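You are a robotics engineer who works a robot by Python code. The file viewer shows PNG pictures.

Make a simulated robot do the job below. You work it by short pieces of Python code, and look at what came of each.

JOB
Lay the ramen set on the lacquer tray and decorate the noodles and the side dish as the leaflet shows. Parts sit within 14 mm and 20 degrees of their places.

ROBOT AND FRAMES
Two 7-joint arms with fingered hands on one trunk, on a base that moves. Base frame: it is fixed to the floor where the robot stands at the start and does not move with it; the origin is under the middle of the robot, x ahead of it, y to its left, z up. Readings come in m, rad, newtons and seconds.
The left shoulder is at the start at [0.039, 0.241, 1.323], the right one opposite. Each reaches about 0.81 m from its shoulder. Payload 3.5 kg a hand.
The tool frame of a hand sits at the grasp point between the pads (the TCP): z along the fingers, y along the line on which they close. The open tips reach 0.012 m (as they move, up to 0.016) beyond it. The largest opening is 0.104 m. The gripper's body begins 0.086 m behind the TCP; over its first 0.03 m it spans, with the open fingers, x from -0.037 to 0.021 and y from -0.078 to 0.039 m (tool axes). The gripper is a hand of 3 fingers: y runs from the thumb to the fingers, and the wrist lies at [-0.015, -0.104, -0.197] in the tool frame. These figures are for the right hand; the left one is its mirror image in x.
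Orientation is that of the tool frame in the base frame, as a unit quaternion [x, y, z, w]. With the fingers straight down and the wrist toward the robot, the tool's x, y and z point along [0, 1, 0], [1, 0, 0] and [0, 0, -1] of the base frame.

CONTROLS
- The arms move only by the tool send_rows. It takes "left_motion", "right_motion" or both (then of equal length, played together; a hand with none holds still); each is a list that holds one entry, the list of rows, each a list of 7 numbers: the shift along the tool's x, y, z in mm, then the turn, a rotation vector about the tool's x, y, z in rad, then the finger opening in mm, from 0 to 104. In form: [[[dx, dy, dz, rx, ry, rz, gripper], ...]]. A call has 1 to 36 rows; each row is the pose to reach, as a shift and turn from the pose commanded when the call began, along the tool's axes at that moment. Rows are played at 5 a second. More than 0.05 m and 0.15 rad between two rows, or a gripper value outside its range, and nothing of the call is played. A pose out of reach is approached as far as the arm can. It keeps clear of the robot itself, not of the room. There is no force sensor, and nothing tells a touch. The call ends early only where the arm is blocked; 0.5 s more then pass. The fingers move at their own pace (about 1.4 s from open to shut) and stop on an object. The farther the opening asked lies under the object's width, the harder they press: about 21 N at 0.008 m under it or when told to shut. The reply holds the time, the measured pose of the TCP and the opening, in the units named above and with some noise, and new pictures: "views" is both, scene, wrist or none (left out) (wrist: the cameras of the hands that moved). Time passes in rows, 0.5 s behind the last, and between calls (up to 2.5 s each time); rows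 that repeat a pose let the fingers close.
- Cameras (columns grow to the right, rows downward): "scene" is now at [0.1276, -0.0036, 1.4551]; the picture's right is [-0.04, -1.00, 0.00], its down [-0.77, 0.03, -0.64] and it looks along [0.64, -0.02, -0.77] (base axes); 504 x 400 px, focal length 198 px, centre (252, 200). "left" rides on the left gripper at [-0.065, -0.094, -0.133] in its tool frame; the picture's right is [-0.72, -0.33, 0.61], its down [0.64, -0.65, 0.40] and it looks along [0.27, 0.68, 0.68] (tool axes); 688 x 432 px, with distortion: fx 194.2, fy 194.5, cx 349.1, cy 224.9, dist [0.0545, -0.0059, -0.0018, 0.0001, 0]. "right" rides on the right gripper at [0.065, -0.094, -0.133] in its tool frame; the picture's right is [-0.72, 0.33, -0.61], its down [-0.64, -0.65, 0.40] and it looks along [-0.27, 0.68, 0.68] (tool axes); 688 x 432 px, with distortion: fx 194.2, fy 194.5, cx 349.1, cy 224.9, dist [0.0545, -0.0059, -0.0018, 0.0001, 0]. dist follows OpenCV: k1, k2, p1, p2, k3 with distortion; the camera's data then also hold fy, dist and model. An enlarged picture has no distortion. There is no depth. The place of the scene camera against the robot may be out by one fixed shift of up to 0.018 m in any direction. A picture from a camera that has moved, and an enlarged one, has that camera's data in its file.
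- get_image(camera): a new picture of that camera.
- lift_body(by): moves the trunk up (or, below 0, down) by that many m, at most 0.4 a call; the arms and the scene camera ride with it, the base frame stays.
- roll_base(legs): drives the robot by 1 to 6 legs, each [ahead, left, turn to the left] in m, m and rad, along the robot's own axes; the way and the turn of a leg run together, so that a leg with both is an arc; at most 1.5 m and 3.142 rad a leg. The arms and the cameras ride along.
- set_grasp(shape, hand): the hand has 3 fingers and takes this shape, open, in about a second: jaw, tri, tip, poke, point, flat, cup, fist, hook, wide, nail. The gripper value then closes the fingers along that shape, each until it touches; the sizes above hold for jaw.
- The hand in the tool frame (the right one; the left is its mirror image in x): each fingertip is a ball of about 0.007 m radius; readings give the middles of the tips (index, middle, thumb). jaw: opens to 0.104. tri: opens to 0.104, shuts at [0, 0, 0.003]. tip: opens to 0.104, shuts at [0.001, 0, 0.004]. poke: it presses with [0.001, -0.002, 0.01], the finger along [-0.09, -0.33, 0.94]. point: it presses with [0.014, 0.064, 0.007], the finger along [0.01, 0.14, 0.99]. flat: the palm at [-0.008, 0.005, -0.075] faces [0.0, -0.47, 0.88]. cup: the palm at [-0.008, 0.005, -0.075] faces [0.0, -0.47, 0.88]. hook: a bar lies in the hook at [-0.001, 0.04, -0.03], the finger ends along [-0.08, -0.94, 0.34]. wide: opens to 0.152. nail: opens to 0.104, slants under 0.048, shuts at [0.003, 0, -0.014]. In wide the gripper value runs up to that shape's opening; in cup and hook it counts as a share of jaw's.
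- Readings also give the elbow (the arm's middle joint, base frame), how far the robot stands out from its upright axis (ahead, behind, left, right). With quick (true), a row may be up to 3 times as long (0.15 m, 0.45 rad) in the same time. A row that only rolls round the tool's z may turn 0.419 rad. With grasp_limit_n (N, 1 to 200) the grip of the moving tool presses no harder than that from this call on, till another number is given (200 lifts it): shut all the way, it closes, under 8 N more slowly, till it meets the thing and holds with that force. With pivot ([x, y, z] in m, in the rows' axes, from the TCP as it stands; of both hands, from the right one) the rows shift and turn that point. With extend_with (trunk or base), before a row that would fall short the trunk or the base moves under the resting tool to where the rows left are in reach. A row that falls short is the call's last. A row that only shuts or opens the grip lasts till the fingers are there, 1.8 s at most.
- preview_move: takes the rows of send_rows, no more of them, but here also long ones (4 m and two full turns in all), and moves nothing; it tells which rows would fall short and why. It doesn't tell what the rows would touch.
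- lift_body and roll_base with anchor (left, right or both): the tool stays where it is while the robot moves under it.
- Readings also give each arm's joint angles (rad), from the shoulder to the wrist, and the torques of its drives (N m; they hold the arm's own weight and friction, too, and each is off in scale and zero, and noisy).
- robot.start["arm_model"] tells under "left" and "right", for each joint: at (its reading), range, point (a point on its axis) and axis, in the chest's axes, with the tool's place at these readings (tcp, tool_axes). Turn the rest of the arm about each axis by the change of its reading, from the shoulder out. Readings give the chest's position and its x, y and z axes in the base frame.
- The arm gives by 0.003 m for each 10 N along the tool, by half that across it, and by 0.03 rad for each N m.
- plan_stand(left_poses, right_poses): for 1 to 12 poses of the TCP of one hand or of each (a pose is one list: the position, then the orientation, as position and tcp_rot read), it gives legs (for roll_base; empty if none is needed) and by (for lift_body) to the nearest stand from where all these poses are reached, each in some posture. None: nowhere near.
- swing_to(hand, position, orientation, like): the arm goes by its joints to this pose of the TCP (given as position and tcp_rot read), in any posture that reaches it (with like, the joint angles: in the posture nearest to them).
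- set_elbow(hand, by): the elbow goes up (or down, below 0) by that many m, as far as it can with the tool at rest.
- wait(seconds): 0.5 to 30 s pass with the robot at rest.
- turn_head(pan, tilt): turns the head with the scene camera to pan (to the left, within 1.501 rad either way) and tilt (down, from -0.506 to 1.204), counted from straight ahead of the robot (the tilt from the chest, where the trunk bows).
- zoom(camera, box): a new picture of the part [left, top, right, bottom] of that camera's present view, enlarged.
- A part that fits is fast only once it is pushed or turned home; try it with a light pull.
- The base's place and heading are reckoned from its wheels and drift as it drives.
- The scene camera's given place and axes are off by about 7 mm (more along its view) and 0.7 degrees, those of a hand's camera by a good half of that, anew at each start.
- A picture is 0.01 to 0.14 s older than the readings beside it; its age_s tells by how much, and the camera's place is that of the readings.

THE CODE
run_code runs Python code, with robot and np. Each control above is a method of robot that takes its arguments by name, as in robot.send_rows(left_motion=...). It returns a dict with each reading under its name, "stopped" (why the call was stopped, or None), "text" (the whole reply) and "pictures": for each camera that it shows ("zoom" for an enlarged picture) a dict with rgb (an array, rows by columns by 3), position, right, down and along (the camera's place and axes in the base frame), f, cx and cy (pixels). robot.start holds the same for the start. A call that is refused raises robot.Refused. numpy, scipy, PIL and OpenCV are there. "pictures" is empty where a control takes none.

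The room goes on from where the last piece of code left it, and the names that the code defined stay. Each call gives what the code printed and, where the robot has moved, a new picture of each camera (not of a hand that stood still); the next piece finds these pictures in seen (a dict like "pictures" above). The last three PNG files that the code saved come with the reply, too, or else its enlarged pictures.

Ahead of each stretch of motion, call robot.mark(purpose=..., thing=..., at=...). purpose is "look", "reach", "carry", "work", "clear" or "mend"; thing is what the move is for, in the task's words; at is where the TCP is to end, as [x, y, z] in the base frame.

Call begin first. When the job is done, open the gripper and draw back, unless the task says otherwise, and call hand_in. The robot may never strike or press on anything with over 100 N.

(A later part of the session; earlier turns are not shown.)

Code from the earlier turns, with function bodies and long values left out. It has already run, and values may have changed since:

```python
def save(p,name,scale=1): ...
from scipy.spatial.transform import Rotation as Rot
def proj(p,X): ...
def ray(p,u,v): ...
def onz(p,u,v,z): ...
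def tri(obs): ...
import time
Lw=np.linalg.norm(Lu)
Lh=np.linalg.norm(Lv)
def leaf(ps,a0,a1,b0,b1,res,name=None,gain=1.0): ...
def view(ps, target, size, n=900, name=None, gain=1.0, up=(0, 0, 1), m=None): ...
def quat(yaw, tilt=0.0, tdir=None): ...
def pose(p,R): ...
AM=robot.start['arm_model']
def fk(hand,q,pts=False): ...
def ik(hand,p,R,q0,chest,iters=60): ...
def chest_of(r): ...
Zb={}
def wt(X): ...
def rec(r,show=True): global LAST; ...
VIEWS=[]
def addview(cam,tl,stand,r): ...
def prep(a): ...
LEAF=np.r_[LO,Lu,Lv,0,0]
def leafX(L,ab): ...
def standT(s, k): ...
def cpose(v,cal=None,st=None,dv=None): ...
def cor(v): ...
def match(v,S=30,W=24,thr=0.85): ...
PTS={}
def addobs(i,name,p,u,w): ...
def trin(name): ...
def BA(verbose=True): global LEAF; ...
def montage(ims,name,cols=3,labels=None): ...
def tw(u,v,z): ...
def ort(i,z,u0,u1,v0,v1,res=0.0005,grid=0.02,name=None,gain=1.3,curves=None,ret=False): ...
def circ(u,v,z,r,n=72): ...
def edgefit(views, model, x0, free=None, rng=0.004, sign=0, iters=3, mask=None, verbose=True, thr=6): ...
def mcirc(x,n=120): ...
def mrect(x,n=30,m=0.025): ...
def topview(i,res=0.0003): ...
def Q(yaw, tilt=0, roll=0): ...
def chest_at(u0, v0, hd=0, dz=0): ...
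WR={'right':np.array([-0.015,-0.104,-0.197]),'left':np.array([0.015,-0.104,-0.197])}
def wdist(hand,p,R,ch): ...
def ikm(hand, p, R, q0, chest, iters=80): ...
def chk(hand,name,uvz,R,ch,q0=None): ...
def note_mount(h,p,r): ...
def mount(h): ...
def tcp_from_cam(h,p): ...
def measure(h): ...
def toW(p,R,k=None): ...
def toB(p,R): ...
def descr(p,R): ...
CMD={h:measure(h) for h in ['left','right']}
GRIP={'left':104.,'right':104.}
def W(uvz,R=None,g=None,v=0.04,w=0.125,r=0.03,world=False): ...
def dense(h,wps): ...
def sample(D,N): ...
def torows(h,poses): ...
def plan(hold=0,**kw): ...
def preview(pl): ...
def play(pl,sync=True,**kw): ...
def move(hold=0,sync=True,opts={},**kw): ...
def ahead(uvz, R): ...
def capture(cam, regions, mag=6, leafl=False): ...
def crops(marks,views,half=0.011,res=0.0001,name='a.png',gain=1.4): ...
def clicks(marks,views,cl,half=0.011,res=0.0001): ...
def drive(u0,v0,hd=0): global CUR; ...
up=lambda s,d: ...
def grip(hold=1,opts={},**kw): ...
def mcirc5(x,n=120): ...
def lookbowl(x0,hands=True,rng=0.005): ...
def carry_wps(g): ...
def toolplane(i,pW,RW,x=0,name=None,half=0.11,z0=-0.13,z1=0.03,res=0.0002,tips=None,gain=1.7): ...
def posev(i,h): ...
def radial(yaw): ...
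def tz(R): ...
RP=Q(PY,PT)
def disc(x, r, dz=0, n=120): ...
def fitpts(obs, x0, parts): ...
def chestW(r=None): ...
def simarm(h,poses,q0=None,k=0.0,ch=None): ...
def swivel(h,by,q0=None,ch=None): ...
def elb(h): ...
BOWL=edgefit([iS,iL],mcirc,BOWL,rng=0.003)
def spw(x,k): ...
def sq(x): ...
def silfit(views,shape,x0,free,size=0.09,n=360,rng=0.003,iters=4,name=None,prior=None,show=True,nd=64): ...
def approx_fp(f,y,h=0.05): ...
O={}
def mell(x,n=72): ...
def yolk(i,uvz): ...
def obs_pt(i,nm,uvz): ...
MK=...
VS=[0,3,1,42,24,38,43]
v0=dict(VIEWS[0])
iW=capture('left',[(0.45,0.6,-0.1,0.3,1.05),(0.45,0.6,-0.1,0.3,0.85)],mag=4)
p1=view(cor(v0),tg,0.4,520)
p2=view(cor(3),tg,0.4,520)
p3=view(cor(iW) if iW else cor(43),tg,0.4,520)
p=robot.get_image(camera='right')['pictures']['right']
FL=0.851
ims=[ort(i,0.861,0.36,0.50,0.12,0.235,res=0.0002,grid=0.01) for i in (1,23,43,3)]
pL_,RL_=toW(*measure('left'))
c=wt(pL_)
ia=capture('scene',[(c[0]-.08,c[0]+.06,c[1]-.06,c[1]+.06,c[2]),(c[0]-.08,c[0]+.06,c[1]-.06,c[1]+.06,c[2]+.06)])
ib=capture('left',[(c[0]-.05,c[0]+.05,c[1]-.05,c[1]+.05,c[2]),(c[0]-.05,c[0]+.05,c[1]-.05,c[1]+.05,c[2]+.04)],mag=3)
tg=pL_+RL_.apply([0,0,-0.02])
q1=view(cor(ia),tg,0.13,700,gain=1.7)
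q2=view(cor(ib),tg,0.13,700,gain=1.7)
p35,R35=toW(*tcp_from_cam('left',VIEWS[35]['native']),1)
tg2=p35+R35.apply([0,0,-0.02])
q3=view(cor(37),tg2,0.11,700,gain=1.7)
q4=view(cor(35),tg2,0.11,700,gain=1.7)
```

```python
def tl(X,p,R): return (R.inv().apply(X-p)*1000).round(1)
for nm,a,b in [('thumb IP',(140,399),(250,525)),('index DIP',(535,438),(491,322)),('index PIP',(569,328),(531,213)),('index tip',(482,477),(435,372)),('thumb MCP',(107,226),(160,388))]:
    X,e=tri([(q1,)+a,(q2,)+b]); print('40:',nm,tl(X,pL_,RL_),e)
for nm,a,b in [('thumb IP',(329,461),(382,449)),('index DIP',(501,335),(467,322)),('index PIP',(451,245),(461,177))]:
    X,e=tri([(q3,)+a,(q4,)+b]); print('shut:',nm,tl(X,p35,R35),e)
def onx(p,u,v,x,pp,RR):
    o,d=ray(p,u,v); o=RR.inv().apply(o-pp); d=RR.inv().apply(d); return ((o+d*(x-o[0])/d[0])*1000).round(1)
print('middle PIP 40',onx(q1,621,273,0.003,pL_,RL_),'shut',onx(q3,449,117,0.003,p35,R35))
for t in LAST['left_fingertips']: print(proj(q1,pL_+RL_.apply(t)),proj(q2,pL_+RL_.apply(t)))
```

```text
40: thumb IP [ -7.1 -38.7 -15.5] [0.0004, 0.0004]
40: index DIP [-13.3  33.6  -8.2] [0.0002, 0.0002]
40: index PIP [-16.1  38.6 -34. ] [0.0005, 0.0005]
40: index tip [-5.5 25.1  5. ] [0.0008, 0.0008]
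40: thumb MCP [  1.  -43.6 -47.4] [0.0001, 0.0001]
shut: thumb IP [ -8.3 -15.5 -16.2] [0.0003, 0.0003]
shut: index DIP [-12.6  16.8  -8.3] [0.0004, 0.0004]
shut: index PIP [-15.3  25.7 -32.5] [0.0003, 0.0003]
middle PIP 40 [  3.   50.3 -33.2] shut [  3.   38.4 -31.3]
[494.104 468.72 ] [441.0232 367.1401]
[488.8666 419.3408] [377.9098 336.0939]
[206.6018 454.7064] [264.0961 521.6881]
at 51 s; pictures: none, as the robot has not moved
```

```python
from scipy.spatial import cKDTree
def fingers(w,hand='right',shape='jaw'):
    t=w/2+7; out=[]
    ch_={'thumb':[(0,-t,2.5,7.3),(0,-t-12,-16,8.5),(0,-26-.66*t,-47,11)],
         'index':[(6,t,3.7,7),(6,t+7.5,-8.2,7.3),(8,t+18-.24*t,-33,8)],
         'middle':[(-11,t,4.3,7),(-11,t+11,-7,7.3),(-12,t+32-.33*t,-32,8)]}
    if shape=='tip': del ch_['middle']; ch_['index']=[(x-5,y,z,r) for x,y,z,r in ch_['index']]
    res={}
    for k,c in ch_.items():
        c=np.array(c,float); S=np.concatenate([np.linspace(c[i],c[i+1],8) for i in range(2)])/1000
        if hand=='left': S[:,0]*=-1
        res[k]=S
    return res
def cloud(kind,u,v,z0,ang):
    if kind=='c': return sq([u,v,z0+.009,ang,.029,.008,.009,.7,.5])
    if kind=='m': 
        g=np.array(np.meshgrid(np.linspace(-.0215,.0215,30),np.linspace(-.0055,.0055,9),np.linspace(0,.009,7))).reshape(3,-1).T
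        return Rot.from_euler('z',ang,degrees=True).apply(g)+[u,v,z0]
    if kind=='n': return np.concatenate([circ(u,v,z0+h,r,90) for h,r in [(h,.0158) for h in np.linspace(0,.0105,8)]+[(.0105,r) for r in (.013,.01,.007,.003)]])
    if kind=='g': return sq([u,v,z0+.007,0,.0135,.0135,.008,1,.9])
    if kind=='k': return sq([u,v,z0+.0115,0,.0135,.0135,.0115,1,.6])
    if kind=='e':
        return np.concatenate([mell([u,v,z0+.0178*h,.020*s,.0154*s,np.radians(ang)],90)[0] for h,s in [(1,.3),(1,.55),(1,.8),(1,1),(.9,.985),(.8,.96),(.7,.93),(.55,.87),(.4,.79),(.2,.65),(0,.45)]])
ZN=0.912
def bowlcloud(): return np.concatenate([circ(BOWL[0],BOWL[1],z,r,400) for z,r in zip(np.r_[np.linspace(.91,.939,20),.939],np.r_[np.linspace(.0805,.0955,20),.099])])
def rimcloud(u0,u1,v0,v1):
    out=[]
    for z,d in [(.853,0),(.856,.001),(.859,.002),(.860,.004)]:
        a=np.linspace(0,1,300)[:,None]; c=np.array([[u0-d,v0-d,z],[u1+d,v0-d,z],[u1+d,v1+d,z],[u0-d,v1+d,z]])
        out+=[c[i]+(c[(i+1)%4]-c[i])*a for i in range(4)]
    return np.concatenate(out)
def clear(uvz,R,w,obs,hand='right',shape='jaw',floor=None,k=3):
    out=[]
    for f,S in fingers(w,hand,shape).items():
        P=wt(tw(*uvz)+R.apply(S[:,:3]))
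        for n,cl in obs.items():
            d=cKDTree(cl).query(P)[0]-S[:,3]; out.append((round(float(d.min())*1000,1),f[0]+'-'+n))
        if floor: out.append((round(float((P[:,2]-S[:,3]).min()-floor)*1000,1),f[0]+'-floor'))
    return sorted(out)[:k]
SUP={'c1':(0.283,-0.0167,88),'c2':(0.2755,0.0505,133),'c3':(0.4235,0.1385,135),'e1':(0.333,-0.008,-16.7),'e2':(0.4189,-0.059,-0.6),'n1':(0.4215,0.027,57),'n2':(0.391,0.2075,178),
 'm1':(0.2845,-0.0695,-8.5),'m2':(0.4485,0.1965,-8),'g':(0.476,0.1605,0),'k1':(0.303,0.216,0),'k2':(0.327,0.168,0),'k3':(0.355,0.096,0),'k4':(0.478,-0.011,0)}
def supobs(skip): 
    d={n:cloud(n[0],s[0],s[1],FL,s[2]) for n,s in SUP.items() if n not in skip}; d['rim']=rimcloud(0.238,0.493,-0.117,0.231); return d
IDEAL={'cL':(-57,3.4,90),'cM':(-37,3.4,90),'cR':(-17,3.4,90),'eL':(-18.6,-51.6,90),'eR':(18.6,-51.6,90),'nA':(55.6,19,0),'nB':(55.6,-17.3,0),'mF':(0,63.6,0),'mN':(0,47.6,0),'g':(14.5,3.8,0)}
OFF={k:(0,0) for k in IDEAL}
def tgt(k): return np.array([BOWL[0]+(IDEAL[k][0]+OFF[k][0])/1000,BOWL[1]+(IDEAL[k][1]+OFF[k][1])/1000])
def bowlobs(ks):
    d={k:cloud(k[0],*tgt(k),ZN,IDEAL[k][2]) for k in ks}; d['wall']=bowlcloud(); return d
OFF.update(cL=(2,0),cM=(2,0),cR=(2,0),eL=(0,1),eR=(0,3))
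print('pick c3',clear(np.r_[SUP['c3'][:2],FL+.014],Q(-45),28,supobs(['c3'])))
print('pick c2',clear(np.r_[SUP['c2'][:2],FL+.014],Q(-47),28,supobs(['c3','c2'])))
print('pick c1',clear(np.r_[SUP['c1'][:2],FL+.014],Q(178),66,supobs(['c3','c2','c1'])))
for tl_ in [0,5,10]: print('cL',tl_,clear(np.r_[tgt('cL'),ZN+.015],Q(90,tl_),21,bowlobs(['cR']),k=4))
print('cM',clear(np.r_[tgt('cM')+[-.002,0],ZN+.015],Q(0),61,bowlobs(['cR','cL']),k=5))
print('eL',clear(np.r_[tgt('eL'),ZN+.020],Q(90),35,bowlobs(['cR','cL','cM']),k=5))
print('eR',clear(np.r_[tgt('eR'),ZN+.020],Q(0),44,bowlobs(['cR','cL','cM','eL']),k=5))
print('pick e2',clear(np.r_[SUP['e2'][:2],FL+.019],Q(-0.6),42,supobs(['c3','c2','c1','e2'])))
print('pick e1',clear(np.r_[SUP['e1'][:2],FL+.019],Q(73),52,supobs(['c3','c2','c1','e2','e1'])))
done=['cR','cL','cM','eL','eR']
for sh in ['jaw','tip']:
    print(sh)
    for y in [-40,-25,-10]: print(' nB first',y,clear(np.r_[tgt('nB'),ZN+.013],Q(y),37,bowlobs(done),shape=sh))
    for y in [125,135,145]: print(' nA second',y,clear(np.r_[tgt('nA'),ZN+.013],Q(y),37,bowlobs(done+['nB']),shape=sh))
    print(' mF across',clear(np.r_[tgt('mF'),ZN+.0125],Q(0),16,bowlobs(done),shape=sh),'along',clear(np.r_[tgt('mF'),ZN+.0125],Q(90),48,bowlobs(done+['mN']),shape=sh))
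    print(' mN across',clear(np.r_[tgt('mN'),ZN+.0125],Q(0),16,bowlobs(done),shape=sh),'along',clear(np.r_[tgt('mN'),ZN+.0125],Q(90),48,bowlobs(done+['mF']),shape=sh))
    for y in [0,-20,20]: print(' g',y,clear(np.r_[tgt('g'),ZN+.013],Q(y),32,bowlobs(done),shape=sh))
```

```text
pick c3 [(7.7, 'm-g'), (19.5, 'i-g'), (24.6, 'i-m2')]
pick c2 [(15.6, 't-rim'), (24.6, 't-c1'), (33.0, 'm-k3')]
pick c1 [(-2.5, 'm-m1'), (0.0, 'i-m1'), (26.5, 'm-rim')]
cL 0 [(-0.7, 'm-wall'), (3.0, 't-cR'), (4.7, 'i-wall'), (37.9, 't-wall')]
cL 5 [(1.2, 't-cR'), (1.7, 'm-wall'), (6.4, 'i-wall'), (37.2, 't-wall')]
cL 10 [(-0.9, 't-cR'), (3.7, 'm-wall'), (7.3, 'i-wall'), (36.4, 't-wall')]
cM [(5.2, 'm-cR'), (5.8, 'i-cL'), (9.9, 't-cL'), (13.2, 't-cR'), (17.9, 'i-wall')]
eL [(8.9, 'm-cM'), (9.7, 'i-wall'), (9.9, 'm-cL'), (18.0, 'm-wall'), (21.9, 'm-cR')]
eR [(0.1, 't-wall'), (14.3, 'i-cR'), (19.4, 'i-eL'), (21.8, 't-eL'), (30.8, 'm-cR')]
pick e2 [(23.6, 't-rim'), (28.4, 'm-n1'), (29.2, 'm-k4')]
pick e1 [(47.3, 't-n1'), (52.4, 'i-rim'), (53.4, 'm-rim')]
jaw
 nB first -40 [(-4.7, 't-eR'), (-3.4, 'm-wall'), (9.6, 'i-wall')]
 nB first -25 [(0.7, 't-eR'), (1.6, 'm-wall'), (15.1, 'i-wall')]
 nB first -10 [(6.3, 'm-wall'), (8.3, 't-eR'), (10.9, 't-wall')]
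 nA second 125 [(-6.9, 't-wall'), (1.4, 'i-nB'), (18.2, 'm-nB')]
 nA second 135 [(-5.9, 't-wall'), (-3.1, 'i-nB'), (13.9, 'm-nB')]
 nA second 145 [(-6.4, 'i-nB'), (-4.2, 't-wall'), (9.0, 'm-nB')]
 mF across [(-6.5, 'm-wall'), (-2.0, 'i-wall'), (9.2, 't-cR')] along [(-2.5, 'm-wall'), (3.5, 'i-mN'), (6.9, 't-mN')]
 mN across [(2.0, 't-cR'), (6.0, 'm-wall'), (12.1, 'i-wall')] along [(2.2, 'i-cM'), (2.5, 'm-mF'), (6.9, 't-mF')]
 g 0 [(-3.5, 't-eR'), (10.0, 'i-cR'), (15.5, 't-cR')]
 g -20 [(2.2, 't-eR'), (6.9, 't-cR'), (8.1, 't-eL')]
 g 20 [(-1.6, 't-eR'), (1.5, 'i-cR'), (18.2, 'm-cR')]
tip
 nB first -40 [(-4.7, 't-eR'), (6.4, 'i-wall'), (22.2, 't-wall')]
 nB first -25 [(0.7, 't-eR'), (11.3, 'i-wall'), (16.3, 't-wall')]
 nB first -10 [(8.3, 't-eR'), (10.9, 't-wall'), (16.8, 'i-wall')]
 nA second 125 [(-6.9, 't-wall'), (6.3, 'i-nB'), (22.0, 'i-eR')]
 nA second 135 [(-5.9, 't-wall'), (1.9, 'i-nB'), (19.2, 'i-eR')]
 nA second 145 [(-4.2, 't-wall'), (-2.7, 'i-nB'), (18.0, 'i-eR')]
 mF across [(-1.8, 'i-wall'), (9.2, 't-cR'), (25.2, 't-cM')] along [(6.4, 'i-mN'), (6.9, 't-mN'), (6.9, 't-wall')]
 mN across [(2.0, 't-cR'), (12.4, 'i-wall'), (21.1, 't-cM')] along [(6.9, 't-mF'), (7.2, 'i-cM'), (7.9, 'i-mF')]
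 g 0 [(-3.5, 't-eR'), (14.9, 'i-cR'), (15.5, 't-cR')]
 g -20 [(2.2, 't-eR'), (6.9, 't-cR'), (8.1, 't-eL')]
 g 20 [(-1.6, 't-eR'), (6.5, 'i-cR'), (23.1, 't-cR')]
at 51 s; pictures: none, as the robot has not moved
```

```python
def boxd(P,lo,hi): return np.linalg.norm(np.maximum(np.maximum(np.array(lo)-P,P-np.array(hi)),0),axis=1)
_la=wt(leafX(LEAF,np.array([[0,0],[Lw,0],[0,Lh]]))); _A,_B=np.meshgrid(np.linspace(-.01,1.01,43),np.linspace(0,1.02,31))
LEAFT=cKDTree(_la[0]+_A.reshape(-1,1)*(_la[1]-_la[0])+_B.reshape(-1,1)*(_la[2]-_la[0])); print(_la)
def armclear(h,P,p,R):
    # P: joint points in the table frame
    s=1 if h=='right' else -1
    T=lambda a: wt(p+R.apply(np.array(a)*[s,1,1]))
    S=[np.r_[P[1]+(P[3]-P[1])*t,.06] for t in (.5,.75)]+[np.r_[P[3],.07]]+[np.r_[P[3]+(P[5]-P[3])*t,.055] for t in (.25,.5,.75,1)]
    S+=[np.r_[T([-.015,-.072,-.155]),.045],np.r_[T([-.008,-.03,-.10]),.04],np.r_[T([.065,-.094,-.133]),.028]]
    S=np.array(S); X=S[:,:3]; r=S[:,3]
    d={'sill':boxd(X,[.5,-1.2,1.051],[1,.14,1.077])-r,'wall':.53-X[:,0]-r,'leaf':LEAFT.query(X)[0]-r,'table':boxd(X,[-2,-.195,0],[.53,.4,.875])-r,
       'bowl':np.hypot(np.maximum(np.linalg.norm(X[:,:2]-BOWL[:2],axis=1)-.1,0),np.maximum(X[:,2]-.94,0))-r}
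    k=min(d,key=lambda k:d[k].min()); return d[k].min(),k+str(d[k].argmin())
def report(h,poses,q0=None,label='',k=0.,ch=None):
    s=simarm(h,poses,q0,k,ch); lo,hi=np.array(AM[h]['range']).T
    cl=min(armclear(h,P,p,R) for (q,P,e),(p,R,g) in zip(s,poses)); M=np.array([np.minimum(q-lo,hi-q) for q,_,_ in s])
    print('%-10s n=%d clear %.3f %s | margin %.2f j%d | err %.3f | end'%(label,len(poses),cl[0],cl[1],M.min(),M.min(0).argmin()+1,max(e for _,_,e in s)),s[-1][0].round(2),'elbow',s[-1][1][3].round(2))
    return s[-1][0]
def dry(h,legs,q0=None,k=0.,ch=None):
    sv=CMD[h],GRIP[h]; q=q0
    for label,wps in legs:
        ps=plan(**{h:wps})[h]; q=report(h,ps,q,label,k,ch); CMD[h]=toB(ps[-1][0],ps[-1][1]); GRIP[h]=ps[-1][2]
    CMD[h],GRIP[h]=sv; return q
def turn(a,b,y0,y1,n=None,**kw):
    # straight way from a to b while the yaw goes from y0 to y1 (may exceed 180 degrees)
    n=n or int(abs(y1-y0)//100+1); a=np.array(a);b=np.array(b)
    return [W(a+(b-a)*i/n,Q(y0+(y1-y0)*i/n),**kw) for i in range(1,n+1)]
def pp(nm,ks,y0,y1,yprev,prev):
    s=np.r_[SUP[nm][:2],0.865]; t=np.r_[tgt(ks),0.927]; hs=s+[0,0,.05]; ht=t+[0,0,.04]
    return [(nm+' go',([W(prev+[0,0,.05])] if prev is not None else [])+turn(prev+[0,0,.05] if prev is not None else [.275,-.04,.97],hs+[0,0,.03],yprev,y0)+[W(s)]),(nm+' carry',[W(hs+[0,0,.04])]+turn(hs+[0,0,.04],ht+[0,0,.01],y0,y1)+[W(t)])],t
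legs=[];prev=None;yp=0
for nm,ks,y0,y1 in [('c3','cR',-45,90),('c2','cL',-47,90),('c1','cM',178,0),('e2','eL',0,90),('e1','eR',73,0)]:
    l,prev=pp(nm,ks,y0,y1,yp,prev); legs+=l; yp=y1
q=dry('right',legs)
```

```text
[[-0.198   0.1812  0.8487]
 [ 0.2202  0.1833  0.8494]
 [-0.2044  0.3338  1.1134]]
c3 go      n=10 clear -0.001 sill2 | margin 0.18 j4 | err 0.000 | end [ 0.88  0.9  -0.51  1.35  0.5  -1.35  0.93] elbow [ 0.37 -0.22  1.03]
c3 carry   n=24 clear 0.041 sill2 | margin 0.46 j6 | err 0.000 | end [ 1.17  0.27 -0.88  1.56  1.31 -1.46 -0.54] elbow [ 0.2  -0.11  1.02]
c2 go      n=24 clear 0.050 table8 | margin 0.05 j6 | err 0.000 | end [ 0.68  0.89 -0.58  2.    0.39 -1.78  1.38] elbow [ 0.37 -0.25  1.  ]
c2 carry   n=24 clear 0.047 bowl8 | margin 0.02 j6 | err 0.000 | end [ 1.2   0.16 -0.92  1.48  1.27 -1.43 -0.51] elbow [ 0.17 -0.1   1.03]
c1 go      n=17 clear 0.050 table8 | margin 0.00 j6 | err 0.033 | end [ 1.55  0.91 -1.63  1.35  1.81 -1.92 -2.63] elbow [ 0.37 -0.17  1.12]
c1 carry   n=30 clear 0.047 bowl8 | margin 0.00 j6 | err 0.017 | end [ 1.87  0.16 -1.84  1.83  0.99 -1.4   1.8 ] elbow [ 0.17 -0.07  1.2 ]
e2 go      n=18 clear 0.008 sill2 | margin 0.09 j4 | err 0.000 | end [ 2.03  1.89 -2.13  1.97  1.26 -0.71  0.2 ] elbow [ 0.44 -0.44  1.13]
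e2 carry   n=18 clear 0.008 sill2 | margin 0.21 j4 | err 0.000 | end [ 1.82  0.47 -1.81  1.81  1.81 -0.74 -0.35] elbow [ 0.26 -0.09  1.18]
e1 go      n=15 clear 0.008 sill6 | margin 0.53 j4 | err 0.000 | end [ 1.67  1.38 -1.83  1.49  2.27 -1.07 -1.45] elbow [ 0.44 -0.29  1.15]
e1 carry   n=15 clear 0.008 sill6 | margin 0.15 j4 | err 0.000 | end [ 1.79  0.35 -1.77  2.15  0.9  -1.57  1.87] elbow [ 0.22 -0.08  1.18]
at 51 s; pictures: none, as the robot has not moved
```

```python
def sweep(h,uvz,R,ch,n=14):
    p=tw(*uvz); q,e,P,m=ikm(h,p,R,[1.0,0.8,-0.9,1.5,1.0,-1.3,np.clip(0.9-np.radians((float(descr(p,R).split()[-5])+150)%360-150)*(1 if h=='right' else -1),-2.6,2.6)],ch,40)
    if e>2e-3: return []
    lo,hi=np.array(AM[h]['range']).T; out=[]; pc=ch[1].T@(p-ch[0]); Rc=ch[1].T@R.as_matrix()
    for sg in (1,-1):
        qq=q.copy(); n0=None
        for i in range(n):
            t,Rt,P,A=fk(h,qq,True); e=np.r_[pc-t,0.3*Rot.from_matrix(Rc@Rt.T).as_rotvec()]; J=np.r_[np.cross(A,t-P).T,0.3*A.T]
            m=np.minimum(qq-lo,hi-qq).min()
            if m<0: break
            PP=wt((ch[1]@P.T).T+ch[0]); out.append((PP[3,2],m,armclear(h,PP,p,R)[0]))
            nn=np.linalg.svd(J)[2][-1]; nn=nn*sg*np.sign(nn[2]) if n0 is None else nn*np.sign(nn@n0); n0=nn
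            qq=qq+np.linalg.pinv(J)@e+nn*0.15
    return out
KEY=[('c3',SUP['c3'],Q(-45)),('c2',SUP['c2'],Q(-47)),('c1',SUP['c1'],Q(178)),('e2',SUP['e2'],Q(0,0,0)),('n1',SUP['n1'],Q(30,0,-15)),('n2',SUP['n2'],Q(-55)),('m1',SUP['m1'],Q(82)),('m2',SUP['m2'],Q(-8,0,-12)),('g',SUP['g'],Q(-45)),('k4',SUP['k4'],Q(-45))]
KEY=[(n,np.r_[s[:2],0.866],R) for n,s,R in KEY]+[(k,np.r_[tgt(k),0.95],Q(y)) for k,y in [('cL',90),('cM',0),('eR',0),('nB',-20),('nA',125),('mN',90)]]+[('plate',np.array([.12,.065,.90]),Q(0))]
print(wt(tw(0,0,0)+Q(0,0,-15).apply(WR['right'])))
def evalstand(u0,v0,hd,dz):
    ch=chest_at(u0,v0,hd,dz); s=''
    for n,p_,R in KEY:
        o=sweep('right',p_,R,ch,8); sc=max([min(m/0.3,c/0.04) for z,m,c in o],default=-1); s+=' %s:%.1f'%(n,sc)
    print((u0,v0,hd,dz),s)
t=time.time()
for st in [(-0.09,-0.455,0,0),(-0.09,-0.455,0,0.06),(-0.1,-0.455,12,0.06),(-0.1,-0.455,15,0.1),(-0.09,-0.455,22,0.1),(-0.09,-0.455,22,0.14)]: evalstand(*st)
print(time.time()-t)
```

```text
[-0.0365 -0.104   0.1942]
(-0.09, -0.455, 0, 0)  c3:1.3 c2:1.3 c1:1.0 e2:0.3 n1:0.0 n2:1.2 m1:0.3 m2:0.9 g:0.6 k4:0.2 cL:1.8 cM:1.8 eR:1.2 nB:1.6 nA:1.8 mN:1.8 plate:1.5
(-0.09, -0.455, 0, 0.06)  c3:1.3 c2:1.3 c1:0.8 e2:0.3 n1:0.1 n2:1.2 m1:1.0 m2:0.9 g:0.6 k4:0.5 cL:1.8 cM:1.8 eR:1.5 nB:1.7 nA:1.8 mN:1.8 plate:1.9
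(-0.1, -0.455, 12, 0.06)  c3:1.3 c2:1.3 c1:1.0 e2:0.3 n1:0.1 n2:1.2 m1:1.1 m2:0.9 g:0.6 k4:0.6 cL:1.8 cM:1.8 eR:0.8 nB:1.1 nA:1.8 mN:1.8 plate:1.2
(-0.1, -0.455, 15, 0.1)  c3:1.3 c2:1.3 c1:0.9 e2:0.3 n1:0.1 n2:1.2 m1:1.2 m2:0.9 g:0.6 k4:0.6 cL:1.8 cM:1.8 eR:0.9 nB:1.2 nA:1.8 mN:1.8 plate:1.5
(-0.09, -0.455, 22, 0.1)  c3:1.3 c2:1.3 c1:1.0 e2:0.3 n1:0.1 n2:1.2 m1:1.2 m2:0.9 g:0.6 k4:0.6 cL:1.8 cM:1.6 eR:0.6 nB:0.9 nA:1.8 mN:1.8 plate:1.2
(-0.09, -0.455, 22, 0.14)  c3:1.3 c2:1.3 c1:0.8 e2:0.3 n1:0.1 n2:1.2 m1:0.6 m2:0.9 g:0.6 k4:0.6 cL:1.8 cM:1.8 eR:1.0 nB:1.3 nA:1.8 mN:1.8 plate:1.6
5.791650056838989
at 51 s; pictures: none, as the robot has not moved
```

```python
def turn(a,b,y0,y1,r0=0,r1=0,n=None,**kw):
    n=n or int(abs(y1-y0)//100+1); a=np.array(a,float);b=np.array(b,float)
    return [W(a+(b-a)*i/n,Q(y0+(y1-y0)*i/n,0,r0+(r1-r0)*i/n),**kw) for i in range(1,n+1)]
def seqlegs(SEQ,start,yp=0,rp=0):
    legs=[];prev=None
    for nm,ks,y0,y1,ro in SEQ:
        s=np.r_[SUP[nm][:2],0.865]; t=np.r_[tgt(ks),0.927] if ks in IDEAL else np.array([.12,.065,.875]); hs=s+[0,0,.05]; ht=np.r_[t[:2],t[2]+.04]
        a=prev+[0,0,.045] if prev is not None else start
        legs+=[(nm+' go',([W(a)] if prev is not None else [])+turn(a,hs+[0,0,.02],yp,y0,rp,ro)+[W(s)]),(nm+' carry',[W(hs+[0,0,.02])]+turn(hs+[0,0,.02],ht+[0,0,.01],y0,y1,ro,ro)+[W(t)])]
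        prev=t;yp=y1;rp=ro
    return legs
SEQ=[('c3','cR',-45,90,0),('c2','cL',-47,90,0),('c1','cM',178,0,0),('e2','eL',0,90,-8),('e1','eR',73,0,0),('n1','nB',15,-30,-15),('n2','nA',-55,127,0),('m2','mF',-8,0,-12),('m1','mN',82,90,0),('g','g',-45,-15,0),('k4','p',-45,0,0),('k1','p',0,0,0)]
for hd,dz,sw in [(0,0.07,-0.08),(12,0.07,-0.08)]:
    ch=chest_at(-0.087,-0.45,hd,dz); sv=CMD['right']; p_,R_=toW(*sv)
    q0=simarm('right',[(p_,R_,0)]*3,None,0,ch)[-1][0]; q0=swivel('right',sw,q0,ch); print(hd,dz,q0.round(2))
    dry('right',seqlegs(SEQ,wt(p_)),q0,0.0,ch)
```

```text
0 0.07 [ 3.06  1.86 -3.06  2.31  0.85 -1.18  0.75]
c3 go      n=9 clear 0.005 wall2 | margin 0.00 j3 | err 0.059 | end [ 1.76  0.82 -2.44  1.15  1.14 -0.65  1.58] elbow [ 0.36 -0.17  1.23]
c3 carry   n=23 clear 0.047 bowl8 | margin 0.03 j3 | err 0.000 | end [ 1.68  0.31 -1.94  1.4   2.1  -0.68 -0.78] elbow [ 0.22 -0.09  1.22]
c2 go      n=23 clear 0.050 table8 | margin 0.05 j3 | err 0.000 | end [ 1.79  0.88 -2.32  1.82  0.76 -1.17  2.15] elbow [ 0.37 -0.18  1.24]
c2 carry   n=23 clear 0.047 bowl8 | margin 0.13 j3 | err 0.000 | end [ 1.66  0.2  -1.92  1.31  2.09 -0.68 -0.73] elbow [ 0.19 -0.09  1.22]
c1 go      n=16 clear 0.050 table8 | margin 0.20 j6 | err 0.000 | end [ 1.51  0.75 -1.9   1.13  1.9  -1.71 -2.77] elbow [ 0.34 -0.15  1.18]
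c1 carry   n=29 clear 0.047 bowl8 | margin 0.20 j6 | err 0.000 | end [ 1.67  0.1  -1.92  1.69  0.84 -1.31  1.8 ] elbow [ 0.16 -0.09  1.22]
e2 go      n=18 clear 0.004 wall2 | margin 0.17 j3 | err 0.000 | end [ 1.93  1.67 -2.4   1.92  0.69 -0.53  0.75] elbow [ 0.46 -0.4   1.21]
e2 carry   n=17 clear 0.004 wall2 | margin 0.21 j4 | err 0.000 | end [ 1.78  0.37 -2.06  1.79  1.56 -0.45 -0.22] elbow [ 0.24 -0.1   1.25]
e1 go      n=15 clear 0.008 sill6 | margin 0.43 j5 | err 0.000 | end [ 1.53  1.23 -1.97  1.32  2.44 -0.93 -1.64] elbow [ 0.43 -0.27  1.2 ]
e1 carry   n=14 clear 0.008 sill6 | margin 0.25 j4 | err 0.000 | end [ 1.59  0.31 -1.86  2.02  0.71 -1.49  1.86] elbow [ 0.22 -0.1   1.2 ]
n1 go      n=16 clear 0.008 wall2 | margin 0.25 j4 | err 0.000 | end [ 1.69  1.39 -2.18  1.64  0.91 -0.37  0.43] elbow [ 0.45 -0.31  1.22]
n1 carry   n=15 clear 0.008 wall2 | margin 0.14 j6 | err 0.000 | end [ 1.59  0.09 -1.83  1.61  1.   -1.82  1.98] elbow [ 0.15 -0.09  1.2 ]
n2 go      n=15 clear 0.049 leaf9 | margin 0.14 j6 | err 0.000 | end [ 1.42  0.53 -1.76  0.53  1.07 -0.91  1.28] elbow [ 0.28 -0.13  1.16]
n2 carry   n=30 clear 0.047 bowl8 | margin 0.57 j6 | err 0.000 | end [ 1.47  0.26 -1.56  0.95  2.08 -1.41 -1.61] elbow [ 0.2  -0.1   1.17]
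m2 go      n=23 clear 0.035 sill7 | margin 0.48 j4 | err 0.000 | end [ 1.38  0.7  -1.72  0.52  1.51 -0.55  0.03] elbow [ 0.33 -0.15  1.16]
m2 carry   n=18 clear 0.035 sill7 | margin 0.46 j2 | err 0.000 | end [ 1.59  0.06 -1.83  1.41  0.84 -1.4   1.45] elbow [ 0.14 -0.09  1.2 ]
m1 go      n=16 clear 0.012 wall2 | margin 0.40 j4 | err 0.000 | end [ 1.59  1.35 -2.05  1.66  2.28 -0.85 -1.58] elbow [ 0.44 -0.3   1.21]
m1 carry   n=14 clear 0.012 wall2 | margin 0.53 j3 | err 0.000 | end [ 1.62  0.27 -1.87  1.15  2.2  -0.82 -0.98] elbow [ 0.21 -0.09  1.21]
g go       n=23 clear 0.011 sill8 | margin 0.00 j3 | err 0.009 | end [ 1.65  0.74 -2.47  0.76  1.59 -0.52  1.14] elbow [ 0.34 -0.16  1.2 ]
g carry    n=18 clear 0.011 sill8 | margin 0.00 j3 | err 0.001 | end [ 1.94  0.02 -2.23  1.75  1.08 -1.18  2.19] elbow [ 0.14 -0.09  1.29]
k4 go      n=18 clear 0.006 wall2 | margin 0.00 j3 | err 0.007 | end [ 2.02  1.38 -2.57  1.69  0.69 -0.76  1.67] elbow [ 0.45 -0.31  1.24]
k4 carry   n=13 clear 0.006 wall2 | margin 0.01 j3 | err 0.000 | end [ 1.81  0.69 -2.32  1.89  0.6  -0.85  1.77] elbow [ 0.33 -0.14  1.25]
k1 go      n=10 clear 0.050 table8 | margin 0.09 j3 | err 0.000 | end [ 1.59  0.63 -2.2   0.82  1.89 -0.39  0.19] elbow [ 0.31 -0.14  1.19]
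k1 carry   n=10 clear 0.059 bowl9 | margin 0.03 j3 | err 0.000 | end [ 1.84  0.66 -2.37  1.89  0.59 -0.83  1.81] elbow [ 0.32 -0.14  1.25]
12 0.07 [ 1.44  1.97 -1.69  2.43  0.82 -0.84  0.98]
c3 go      n=9 clear 0.022 wall2 | margin 0.14 j4 | err 0.000 | end [ 1.36  1.32 -1.76  1.37  0.84 -0.86  1.49] elbow [ 0.4  -0.19  1.2 ]
c3 carry   n=23 clear 0.044 wall2 | margin 0.48 j4 | err 0.000 | end [ 1.49  0.69 -1.66  1.68  1.69 -0.78 -0.5 ] elbow [ 0.25 -0.07  1.18]
c2 go      n=23 clear 0.050 table8 | margin 0.24 j4 | err 0.000 | end [ 1.3   1.33 -1.75  2.    0.58 -1.34  2.02] elbow [ 0.4  -0.19  1.19]
c2 carry   n=23 clear 0.047 bowl8 | margin 0.24 j4 | err 0.000 | end [ 1.5   0.57 -1.67  1.61  1.67 -0.77 -0.43] elbow [ 0.22 -0.05  1.18]
c1 go      n=16 clear 0.050 table8 | margin 0.16 j6 | err 0.000 | end [ 1.33  1.14 -1.65  1.39  1.8  -1.72 -2.67] elbow [ 0.36 -0.15  1.18]
c1 carry   n=29 clear 0.047 bowl8 | margin 0.16 j6 | err 0.000 | end [ 1.37  0.42 -1.59  1.91  0.61 -1.62  1.7 ] elbow [ 0.17 -0.05  1.14]
e2 go      n=18 clear 0.022 wall2 | margin 0.02 j4 | err 0.000 | end [ 1.37  1.96 -2.02  1.98  0.5  -0.37  0.98] elbow [ 0.44 -0.37  1.25]
e2 carry   n=17 clear 0.024 wall2 | margin 0.06 j4 | err 0.000 | end [ 1.21  0.75 -1.38  2.02  1.17 -0.93 -0.17] elbow [ 0.27 -0.09  1.13]
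e1 go      n=15 clear 0.008 sill6 | margin 0.35 j4 | err 0.000 | end [ 1.    1.58 -1.49  1.47  2.46 -0.88 -1.7 ] elbow [ 0.43 -0.26  1.22]
e1 carry   n=14 clear 0.008 sill6 | margin 0.06 j4 | err 0.000 | end [ 1.05  0.56 -1.33  2.21  0.41 -1.84  1.58] elbow [ 0.22 -0.1   1.08]
n1 go      n=16 clear 0.026 wall2 | margin 0.06 j4 | err 0.000 | end [ 0.85  1.73 -1.48  1.75  0.66 -0.25  0.71] elbow [ 0.43 -0.29  1.25]
n1 carry   n=15 clear 0.026 wall2 | margin 0.00 j6 | err 0.054 | end [ 1.47  0.39 -1.7   1.85  0.92 -1.99  2.08] elbow [ 0.16 -0.05  1.17]
n2 go      n=15 clear 0.049 leaf9 | margin 0.00 j6 | err 0.004 | end [ 1.38  1.01 -1.72  1.    0.94 -0.98  1.52] elbow [ 0.33 -0.12  1.18]
n2 carry   n=30 clear 0.047 bowl8 | margin 0.69 j6 | err 0.000 | end [ 1.47  0.66 -1.58  1.33  2.09 -1.27 -1.48] elbow [ 0.24 -0.06  1.18]
m2 go      n=23 clear 0.035 sill7 | margin 0.71 j6 | err 0.000 | end [ 1.35  1.16 -1.75  0.94  1.29 -0.51  0.36] elbow [ 0.37 -0.15  1.18]
m2 carry   n=18 clear 0.035 sill7 | margin 0.38 j6 | err 0.000 | end [ 1.5   0.38 -1.7   1.67  0.73 -1.57  1.52] elbow [ 0.16 -0.04  1.18]
m1 go      n=16 clear 0.022 wall2 | margin 0.22 j4 | err 0.000 | end [ 1.58  1.71 -2.08  1.78  2.26 -0.84 -1.63] elbow [ 0.43 -0.29  1.22]
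m1 carry   n=14 clear 0.022 wall2 | margin 0.52 j4 | err 0.000 | end [ 1.59  0.65 -1.79  1.48  1.96 -0.76 -0.75] elbow [ 0.24 -0.06  1.2 ]
g go       n=23 clear 0.011 sill8 | margin 0.48 j3 | err 0.000 | end [ 1.56  1.22 -2.08  1.06  1.12 -0.65  1.29] elbow [ 0.38 -0.16  1.2 ]
g carry    n=18 clear 0.011 sill8 | margin 0.38 j4 | err 0.000 | end [ 1.66  0.44 -1.92  1.97  0.83 -1.57  2.13] elbow [ 0.18 -0.04  1.22]
k4 go      n=18 clear 0.010 sill8 | margin 0.14 j4 | err 0.000 | end [ 1.81  1.84 -2.25  1.78  0.63 -0.81  1.48] elbow [ 0.44 -0.33  1.21]
k4 carry   n=13 clear 0.010 sill8 | margin 0.29 j4 | err 0.000 | end [ 1.64  1.11 -2.12  2.09  0.49 -1.01  1.67] elbow [ 0.36 -0.14  1.21]
k1 go      n=10 clear 0.050 table8 | margin 0.39 j4 | err 0.000 | end [ 1.63  1.06 -2.15  1.16  1.44 -0.38  0.55] elbow [ 0.35 -0.13  1.21]
k1 carry   n=10 clear 0.059 bowl9 | margin 0.38 j4 | err 0.000 | end [ 1.66  1.11 -2.14  2.09  0.49 -1.    1.67] elbow [ 0.36 -0.13  1.21]
at 51 s; pictures: none, as the robot has not moved
```

```python
print('jamb',wt(onz(p1,322,222,1.077)),'frame',wt(onz(p1,385,196,1.077)),wt(onz(p1,438,204,1.077)))
def armclear(h,P,p,R):
    s=1 if h=='right' else -1
    T=lambda a: wt(p+R.apply(np.array(a)*[s,1,1]))
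    S=[np.r_[P[1]+(P[3]-P[1])*t,.06] for t in (.5,.75)]+[np.r_[P[3],.07]]+[np.r_[P[3]+(P[5]-P[3])*t,.055] for t in (.25,.5,.75,1)]
    S+=[np.r_[T([-.015,-.072,-.155]),.045],np.r_[T([-.008,-.03,-.10]),.04],np.r_[T([.065,-.094,-.133]),.028]]
    S=np.array(S); X=S[:,:3]; r=S[:,3]
    d={'sill':boxd(X,[.5,-1.2,1.051],[1,.14,1.077])-r,'wall':np.minimum.reduce([boxd(X,[.53,-2,0],[1,1,1.077]),boxd(X,[.53,.09,0],[1,1,3]),.59-X[:,0]])-r,'leaf':LEAFT.query(X)[0]-r,'table':boxd(X,[-2,-.195,0],[.53,.4,.875])-r,
       'bowl':np.hypot(np.maximum(np.linalg.norm(X[:,:2]-BOWL[:2],axis=1)-.1,0),np.maximum(X[:,2]-.94,0))-r}
    k=min(d,key=lambda k:d[k].min()); return d[k].min(),k+str(d[k].argmin())
p_,R_=toW(*CMD['right']); q0=LAST['right_joint angles']
for f in np.linspace(0,1,11): q0=simarm('right',[(p_+[0,0,0.05*f],R_,0)],q0,0,chest_at(-0.087,-0.45,0,0.05*f))[-1][0]
print(q0.round(2)); sv=CMD['right']; CMD['right']=toB(p_+[0,0,.05],R_)
dry('right',seqlegs(SEQ,wt(p_)+[0,0,.05]),q0,0.0,chest_at(-0.087,-0.45,0,0.05)); CMD['right']=sv
print(wt(chestW()[0]),wt(chest_at(-0.087,-0.45,0,0)[0]))
```

```text
jamb [0.5686 0.1199 1.077 ] frame [0.6464 0.1144 1.077 ] [0.6578 0.0714 1.077 ]
[ 0.42  1.71 -0.35  2.36  1.12 -0.99  0.93]
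c3 go      n=9 clear 0.012 sill2 | margin 0.21 j4 | err 0.000 | end [ 0.82  0.81 -0.55  1.22  0.43 -1.23  0.95] elbow [ 0.36 -0.23  1.06]
c3 carry   n=23 clear 0.044 sill2 | margin 0.59 j6 | err 0.000 | end [ 1.1   0.25 -0.95  1.45  1.29 -1.35 -0.64] elbow [ 0.2  -0.13  1.06]
c2 go      n=23 clear 0.050 table8 | margin 0.18 j6 | err 0.000 | end [ 0.59  0.8  -0.6   1.88  0.28 -1.67  1.38] elbow [ 0.36 -0.27  1.03]
c2 carry   n=23 clear 0.047 bowl8 | margin 0.18 j6 | err 0.000 | end [ 1.13  0.14 -0.99  1.37  1.26 -1.32 -0.61] elbow [ 0.17 -0.12  1.06]
c1 go      n=16 clear 0.050 table8 | margin 0.00 j6 | err 0.023 | end [ 1.31  0.81 -1.44  1.21  1.65 -1.93 -2.68] elbow [ 0.35 -0.17  1.13]
c1 carry   n=29 clear 0.047 bowl8 | margin 0.00 j6 | err 0.008 | end [ 1.36  0.16 -1.5   1.73  0.6  -1.61  1.52] elbow [ 0.17 -0.1   1.12]
e2 go      n=18 clear 0.029 sill5 | margin 0.15 j4 | err 0.000 | end [ 1.19  1.69 -1.65  1.97  0.71 -0.51  0.79] elbow [ 0.46 -0.39  1.22]
e2 carry   n=17 clear 0.036 sill5 | margin 0.17 j4 | err 0.000 | end [ 1.38  0.47 -1.48  1.83  1.32 -0.93 -0.28] elbow [ 0.27 -0.12  1.13]
e1 go      n=15 clear 0.008 sill6 | margin 0.52 j4 | err 0.000 | end [ 1.12  1.28 -1.34  1.39  2.16 -1.06 -1.47] elbow [ 0.43 -0.29  1.16]
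e1 carry   n=14 clear 0.008 sill6 | margin 0.22 j4 | err 0.000 | end [ 1.28  0.34 -1.48  2.06  0.55 -1.74  1.58] elbow [ 0.23 -0.11  1.1 ]
n1 go      n=16 clear 0.024 sill5 | margin 0.21 j4 | err 0.000 | end [ 1.17  1.46 -1.51  1.7   1.   -0.5   0.24] elbow [ 0.45 -0.33  1.18]
n1 carry   n=15 clear 0.028 sill5 | margin 0.00 j6 | err 0.027 | end [ 1.5   0.13 -1.65  1.66  0.87 -1.99  1.9 ] elbow [ 0.16 -0.09  1.15]
n2 go      n=15 clear 0.049 leaf9 | margin 0.00 j6 | err 0.004 | end [ 1.41  0.62 -1.57  0.7   0.9  -1.03  1.31] elbow [ 0.31 -0.13  1.14]
n2 carry   n=30 clear 0.047 bowl8 | margin 0.51 j6 | err 0.000 | end [ 1.46  0.28 -1.44  1.03  1.99 -1.46 -1.54] elbow [ 0.21 -0.09  1.15]
m2 go      n=23 clear 0.035 sill7 | margin 0.52 j6 | err 0.000 | end [ 1.38  0.8  -1.55  0.69  1.28 -0.64  0.14] elbow [ 0.35 -0.16  1.14]
m2 carry   n=18 clear 0.035 sill7 | margin 0.42 j6 | err 0.000 | end [ 1.53  0.1  -1.66  1.45  0.74 -1.52  1.36] elbow [ 0.15 -0.09  1.16]
m1 go      n=16 clear 0.040 sill4 | margin 0.37 j4 | err 0.000 | end [ 1.41  1.41 -1.75  1.72  2.17 -0.93 -1.48] elbow [ 0.45 -0.31  1.19]
m1 carry   n=14 clear 0.045 sill4 | margin 0.65 j4 | err 0.000 | end [ 1.56  0.31 -1.65  1.21  1.96 -0.93 -0.85] elbow [ 0.22 -0.09  1.17]
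g go       n=23 clear 0.011 sill8 | margin 0.63 j3 | err 0.000 | end [ 1.55  0.89 -1.94  0.87  1.18 -0.74  1.13] elbow [ 0.37 -0.18  1.17]
g carry    n=18 clear 0.011 sill8 | margin 0.45 j6 | err 0.000 | end [ 1.7   0.19 -1.87  1.79  0.9  -1.51  1.99] elbow [ 0.18 -0.08  1.21]
k4 go      n=18 clear 0.010 sill8 | margin 0.28 j4 | err 0.000 | end [ 1.76  1.49 -2.15  1.74  0.72 -0.86  1.51] elbow [ 0.45 -0.34  1.2 ]
k4 carry   n=13 clear 0.010 sill8 | margin 0.41 j4 | err 0.000 | end [ 1.67  0.82 -2.03  1.95  0.64 -1.    1.55] elbow [ 0.36 -0.16  1.2 ]
k1 go      n=10 clear 0.050 table8 | margin 0.52 j3 | err 0.000 | end [ 1.58  0.73 -1.96  0.93  1.58 -0.51  0.33] elbow [ 0.33 -0.14  1.17]
k1 carry   n=10 clear 0.059 bowl9 | margin 0.50 j3 | err 0.000 | end [ 1.69  0.81 -2.06  1.95  0.64 -0.99  1.56] elbow [ 0.35 -0.16  1.2 ]
[-0.0936 -0.3939  1.1664] [-0.087  -0.3919  1.1662]
at 51 s; pictures: none, as the robot has not moved
```

```python
def tcpfor(pt,R,tool=(-0.0015,0,0.0035)): return wt(tw(*pt)-R.apply(tool))
def safe(pl,minclear=0.008):
    ok=True
    for h,ps in pl.items():
        s=simarm(h,ps); cl=min(armclear(h,P,p,R) for (q,P,e),(p,R,g) in zip(s,ps)); report(h,ps,label=h); ok&=cl[0]>minclear
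    n=len(ps); st=int(np.ceil(n/36))
    r=robot.preview_move(**{h+'_motion':[torows(h,p[::-1][::st][::-1])] for h,p in pl.items()})
    if 'short' in r['text']: print(r['text'].split('\n')[0]); ok=False
    if not ok: print('NOT PLAYED')
    return ok
def mk(purpose,thing,uvz): robot.mark(purpose=purpose,thing=thing,at=[float(a) for a in toB(tw(*uvz),RP)[0]])
R_=Q(-45); g=tcpfor(np.r_[SUP['c3'][:2],FL+0.0105],R_)
mk('reach','meat strip',g)
r=rec(robot.lift_body(by=0.05),False); print(r['stopped'],r['chest position'])
for h in CMD: CMD[h]=measure(h); print(h,descr(*toW(*CMD[h])))
pl=plan(right=[W(g+[-0.02,-0.02,0.12],Q(-42),34,r=0.05),W(g+[0,0,0.04],R_,30,v=0.03)])
if safe(pl):
    play(pl); print(elb('right'))
    i=capture('right',[(0.38,0.50,0.10,0.23,0.865)],mag=4)
    ort(i,0.868,0.38,0.50,0.10,0.23,res=0.00015,grid=0.01,name='a.png')
```

```text
None [0.2148, -0.1221, 1.2133]
left uvz [-358.1   63.1 1070.9] yaw -50.2 tilt 0.0 roll 0.0
right uvz [ 273.4  -40.  1019.5] yaw 0.1 tilt -0.0 roll -0.2
right      n=10 clear 0.020 sill2 | margin 0.23 j4 | err 0.000 | end [ 0.89  0.86 -0.56  1.26  0.49 -1.31  0.92] elbow [ 0.36 -0.22  1.08]
right uvz [423.  138.7 905.1] yaw -44.7 tilt -0.2 roll 0.2 | off cmd mm [ 0.6 -0.9  0.1] deg 0.36 | width 30.0 q [ 0.88  0.85 -0.53  1.25  0.48 -1.31  0.9 ]
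[ 0.3628 -0.2244  1.0758]
view 47 right 2 tiles
at 55 s; pictures: scene, right, left, a.png
```

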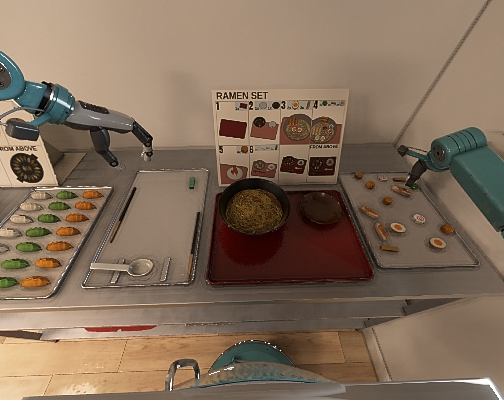

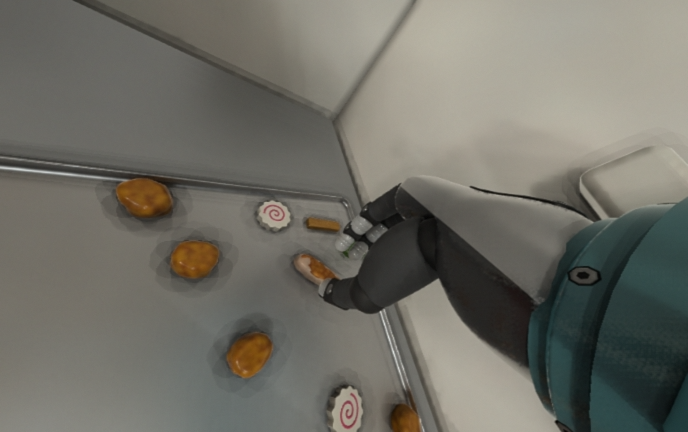

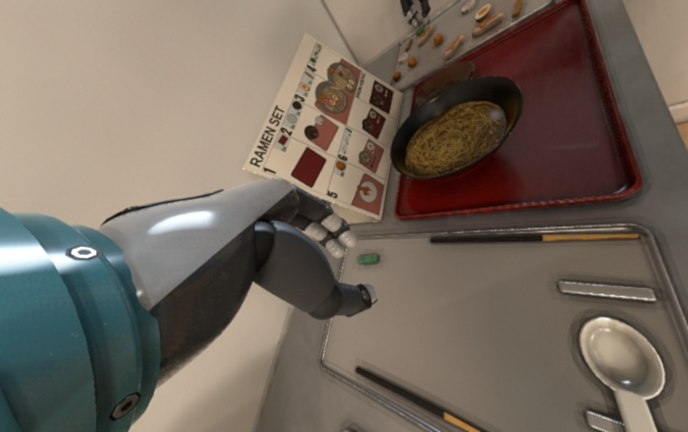

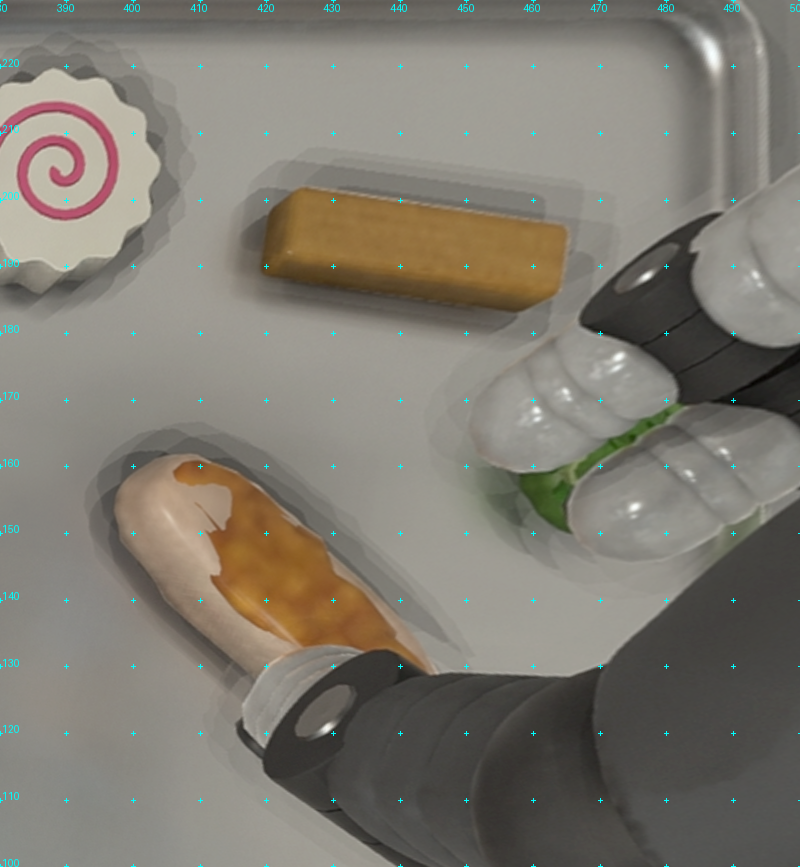

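```python
SUP['c3']=(0.4260,0.1386,135)
g=tcpfor(np.r_[SUP['c3'][:2],FL+0.0105],R_)
def down_grip(h,g,R,w,force=6,v=0.012,hold=1):
    move(sync=False,**{h:[W(g,R,w,v=v)]})
    r=grip(hold,opts=dict(grasp_limit_n=force),**{h:0}); print(np.array(r[h+'_fingertips'])*1000); return r
def handpic(h,name,size=0.09,n=700,gain=1.5):
    p_,R__=toW(*measure(h)); c=wt(p_); k=size/2.2
    i=capture(h,[(c[0]-k,c[0]+k,c[1]-k,c[1]+k,c[2]-0.01),(c[0]-k,c[0]+k,c[1]-k,c[1]+k,c[2]+0.01)],mag=4); view(cor(i),p_,size,n,name,gain); return i
r=down_grip('right',g,R_,27)
handpic('right','a.png');
```

```text
right uvz [424.1 139.7 865.7] yaw -45.3 tilt -0.1 roll 0.2 | off cmd mm [-0.9 -0.   0.7] deg 0.38 | width 26.6 q [ 0.85  0.82 -0.57  1.17  0.46 -1.2   0.93]
right uvz [423.8 139.6 865.3] yaw -45.3 tilt -0.1 roll 0.2 | off cmd mm [-1.1 -0.1  0.3] deg 0.37 | width 15.7 q [ 0.85  0.82 -0.57  1.17  0.46 -1.2   0.93]
[[  6.2  13.6   2.9]
 [-11.5  12.4   4.3]
 [  0.4 -15.2   3.2]]
view 48 right 2 tiles
at 58 s; pictures: scene, right, a.png
```

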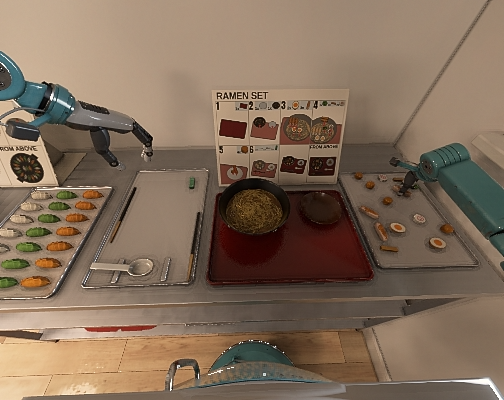

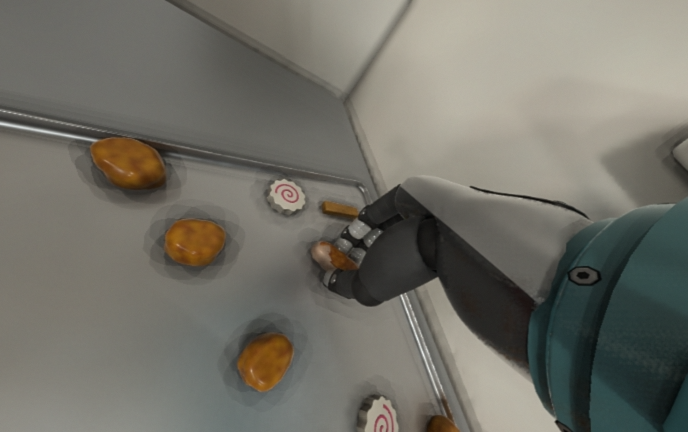

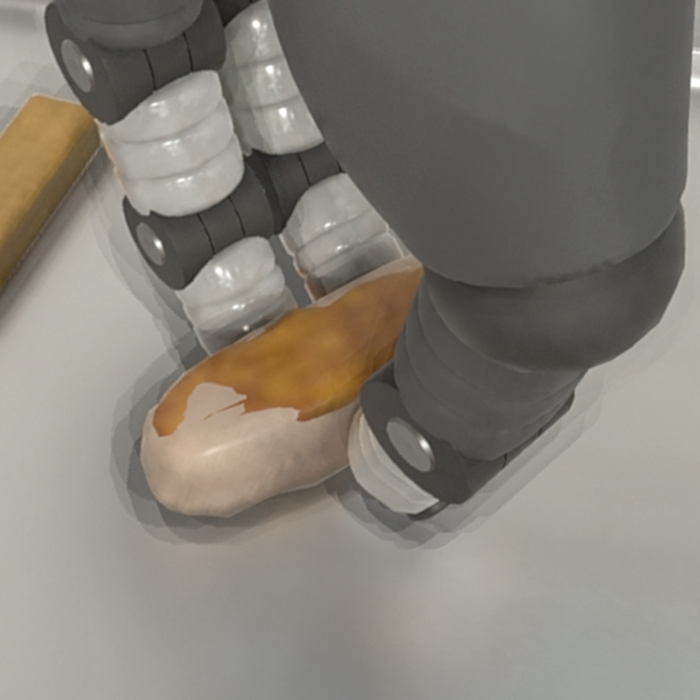

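```python
def held(h,base_pt,ymid=True):
    p_,R__=toW(*measure(h)); o=R__.inv().apply(tw(*base_pt)-p_); f=np.array(LAST[h+'_fingertips'])
    if ymid is True: o[1]=(f[:2,1].mean()+f[2,1])/2+ (o[2]-0.0035)*0
    print('held at',(o*1000).round(1)); return o
HO=held('right',np.r_[SUP['c3'][:2],FL])
Rp=Q(90); t=tcpfor(np.r_[tgt('cR'),ZN],Rp,HO)
mk('carry','meat strip',t)
a=g+[-0.005,-0.005,0.075]
pl=plan(right=[W(a,Q(-45),v=0.025,r=0.04),W((0.12,0.07,0.99),Q(45),r=0.08),W(t+[0,0,0.035],Rp)])
if safe(pl):
    play(pl); print(np.array(LAST['right_fingertips'])*1000)
    i=handpic('right','a.png')
    iL=capture('left',[(-0.17,0.0,-0.05,0.12,0.92)],mag=6); view(cor(iL),tw(*t)+[0,0,0.01],0.16,900,'b.png',1.5)
    p_,R__=toW(*measure('right')); c=wt(p_+R__.apply(HO)); print(c)
    ort(i,c[2]+0.017,c[0]-.04,c[0]+.04,c[1]-.04,c[1]+.04,res=0.00012,grid=0.01,name='c.png',curves=[mell([c[0],c[1],c[2]+.009,.029,.008,np.pi/2])[0]])
```

```text
held at [-2.3 -1.1 14.2]
right      n=23 clear 0.043 sill2 | margin 0.59 j6 | err 0.000 | end [ 1.15  0.26 -0.92  1.48  1.33 -1.41 -0.6 ] elbow [ 0.2  -0.13  1.07]
right uvz [-102.9   39.7  961.1] yaw 89.7 tilt -0.2 roll 0.3 | off cmd mm [-1.9  2.6 -0.1] deg 0.45 | width 10.7 q [ 1.14  0.25 -0.91  1.46  1.32 -1.42 -0.61]
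[[  5.4  13.3   4.2]
 [-11.2  12.1   4.2]
 [ -0.1 -14.7   3.9]]
view 49 right 2 tiles
view 50 left 4 tiles
[-0.1018  0.0419  0.9469]
at 63 s; pictures: scene, right, a.png, b.png, c.png
```

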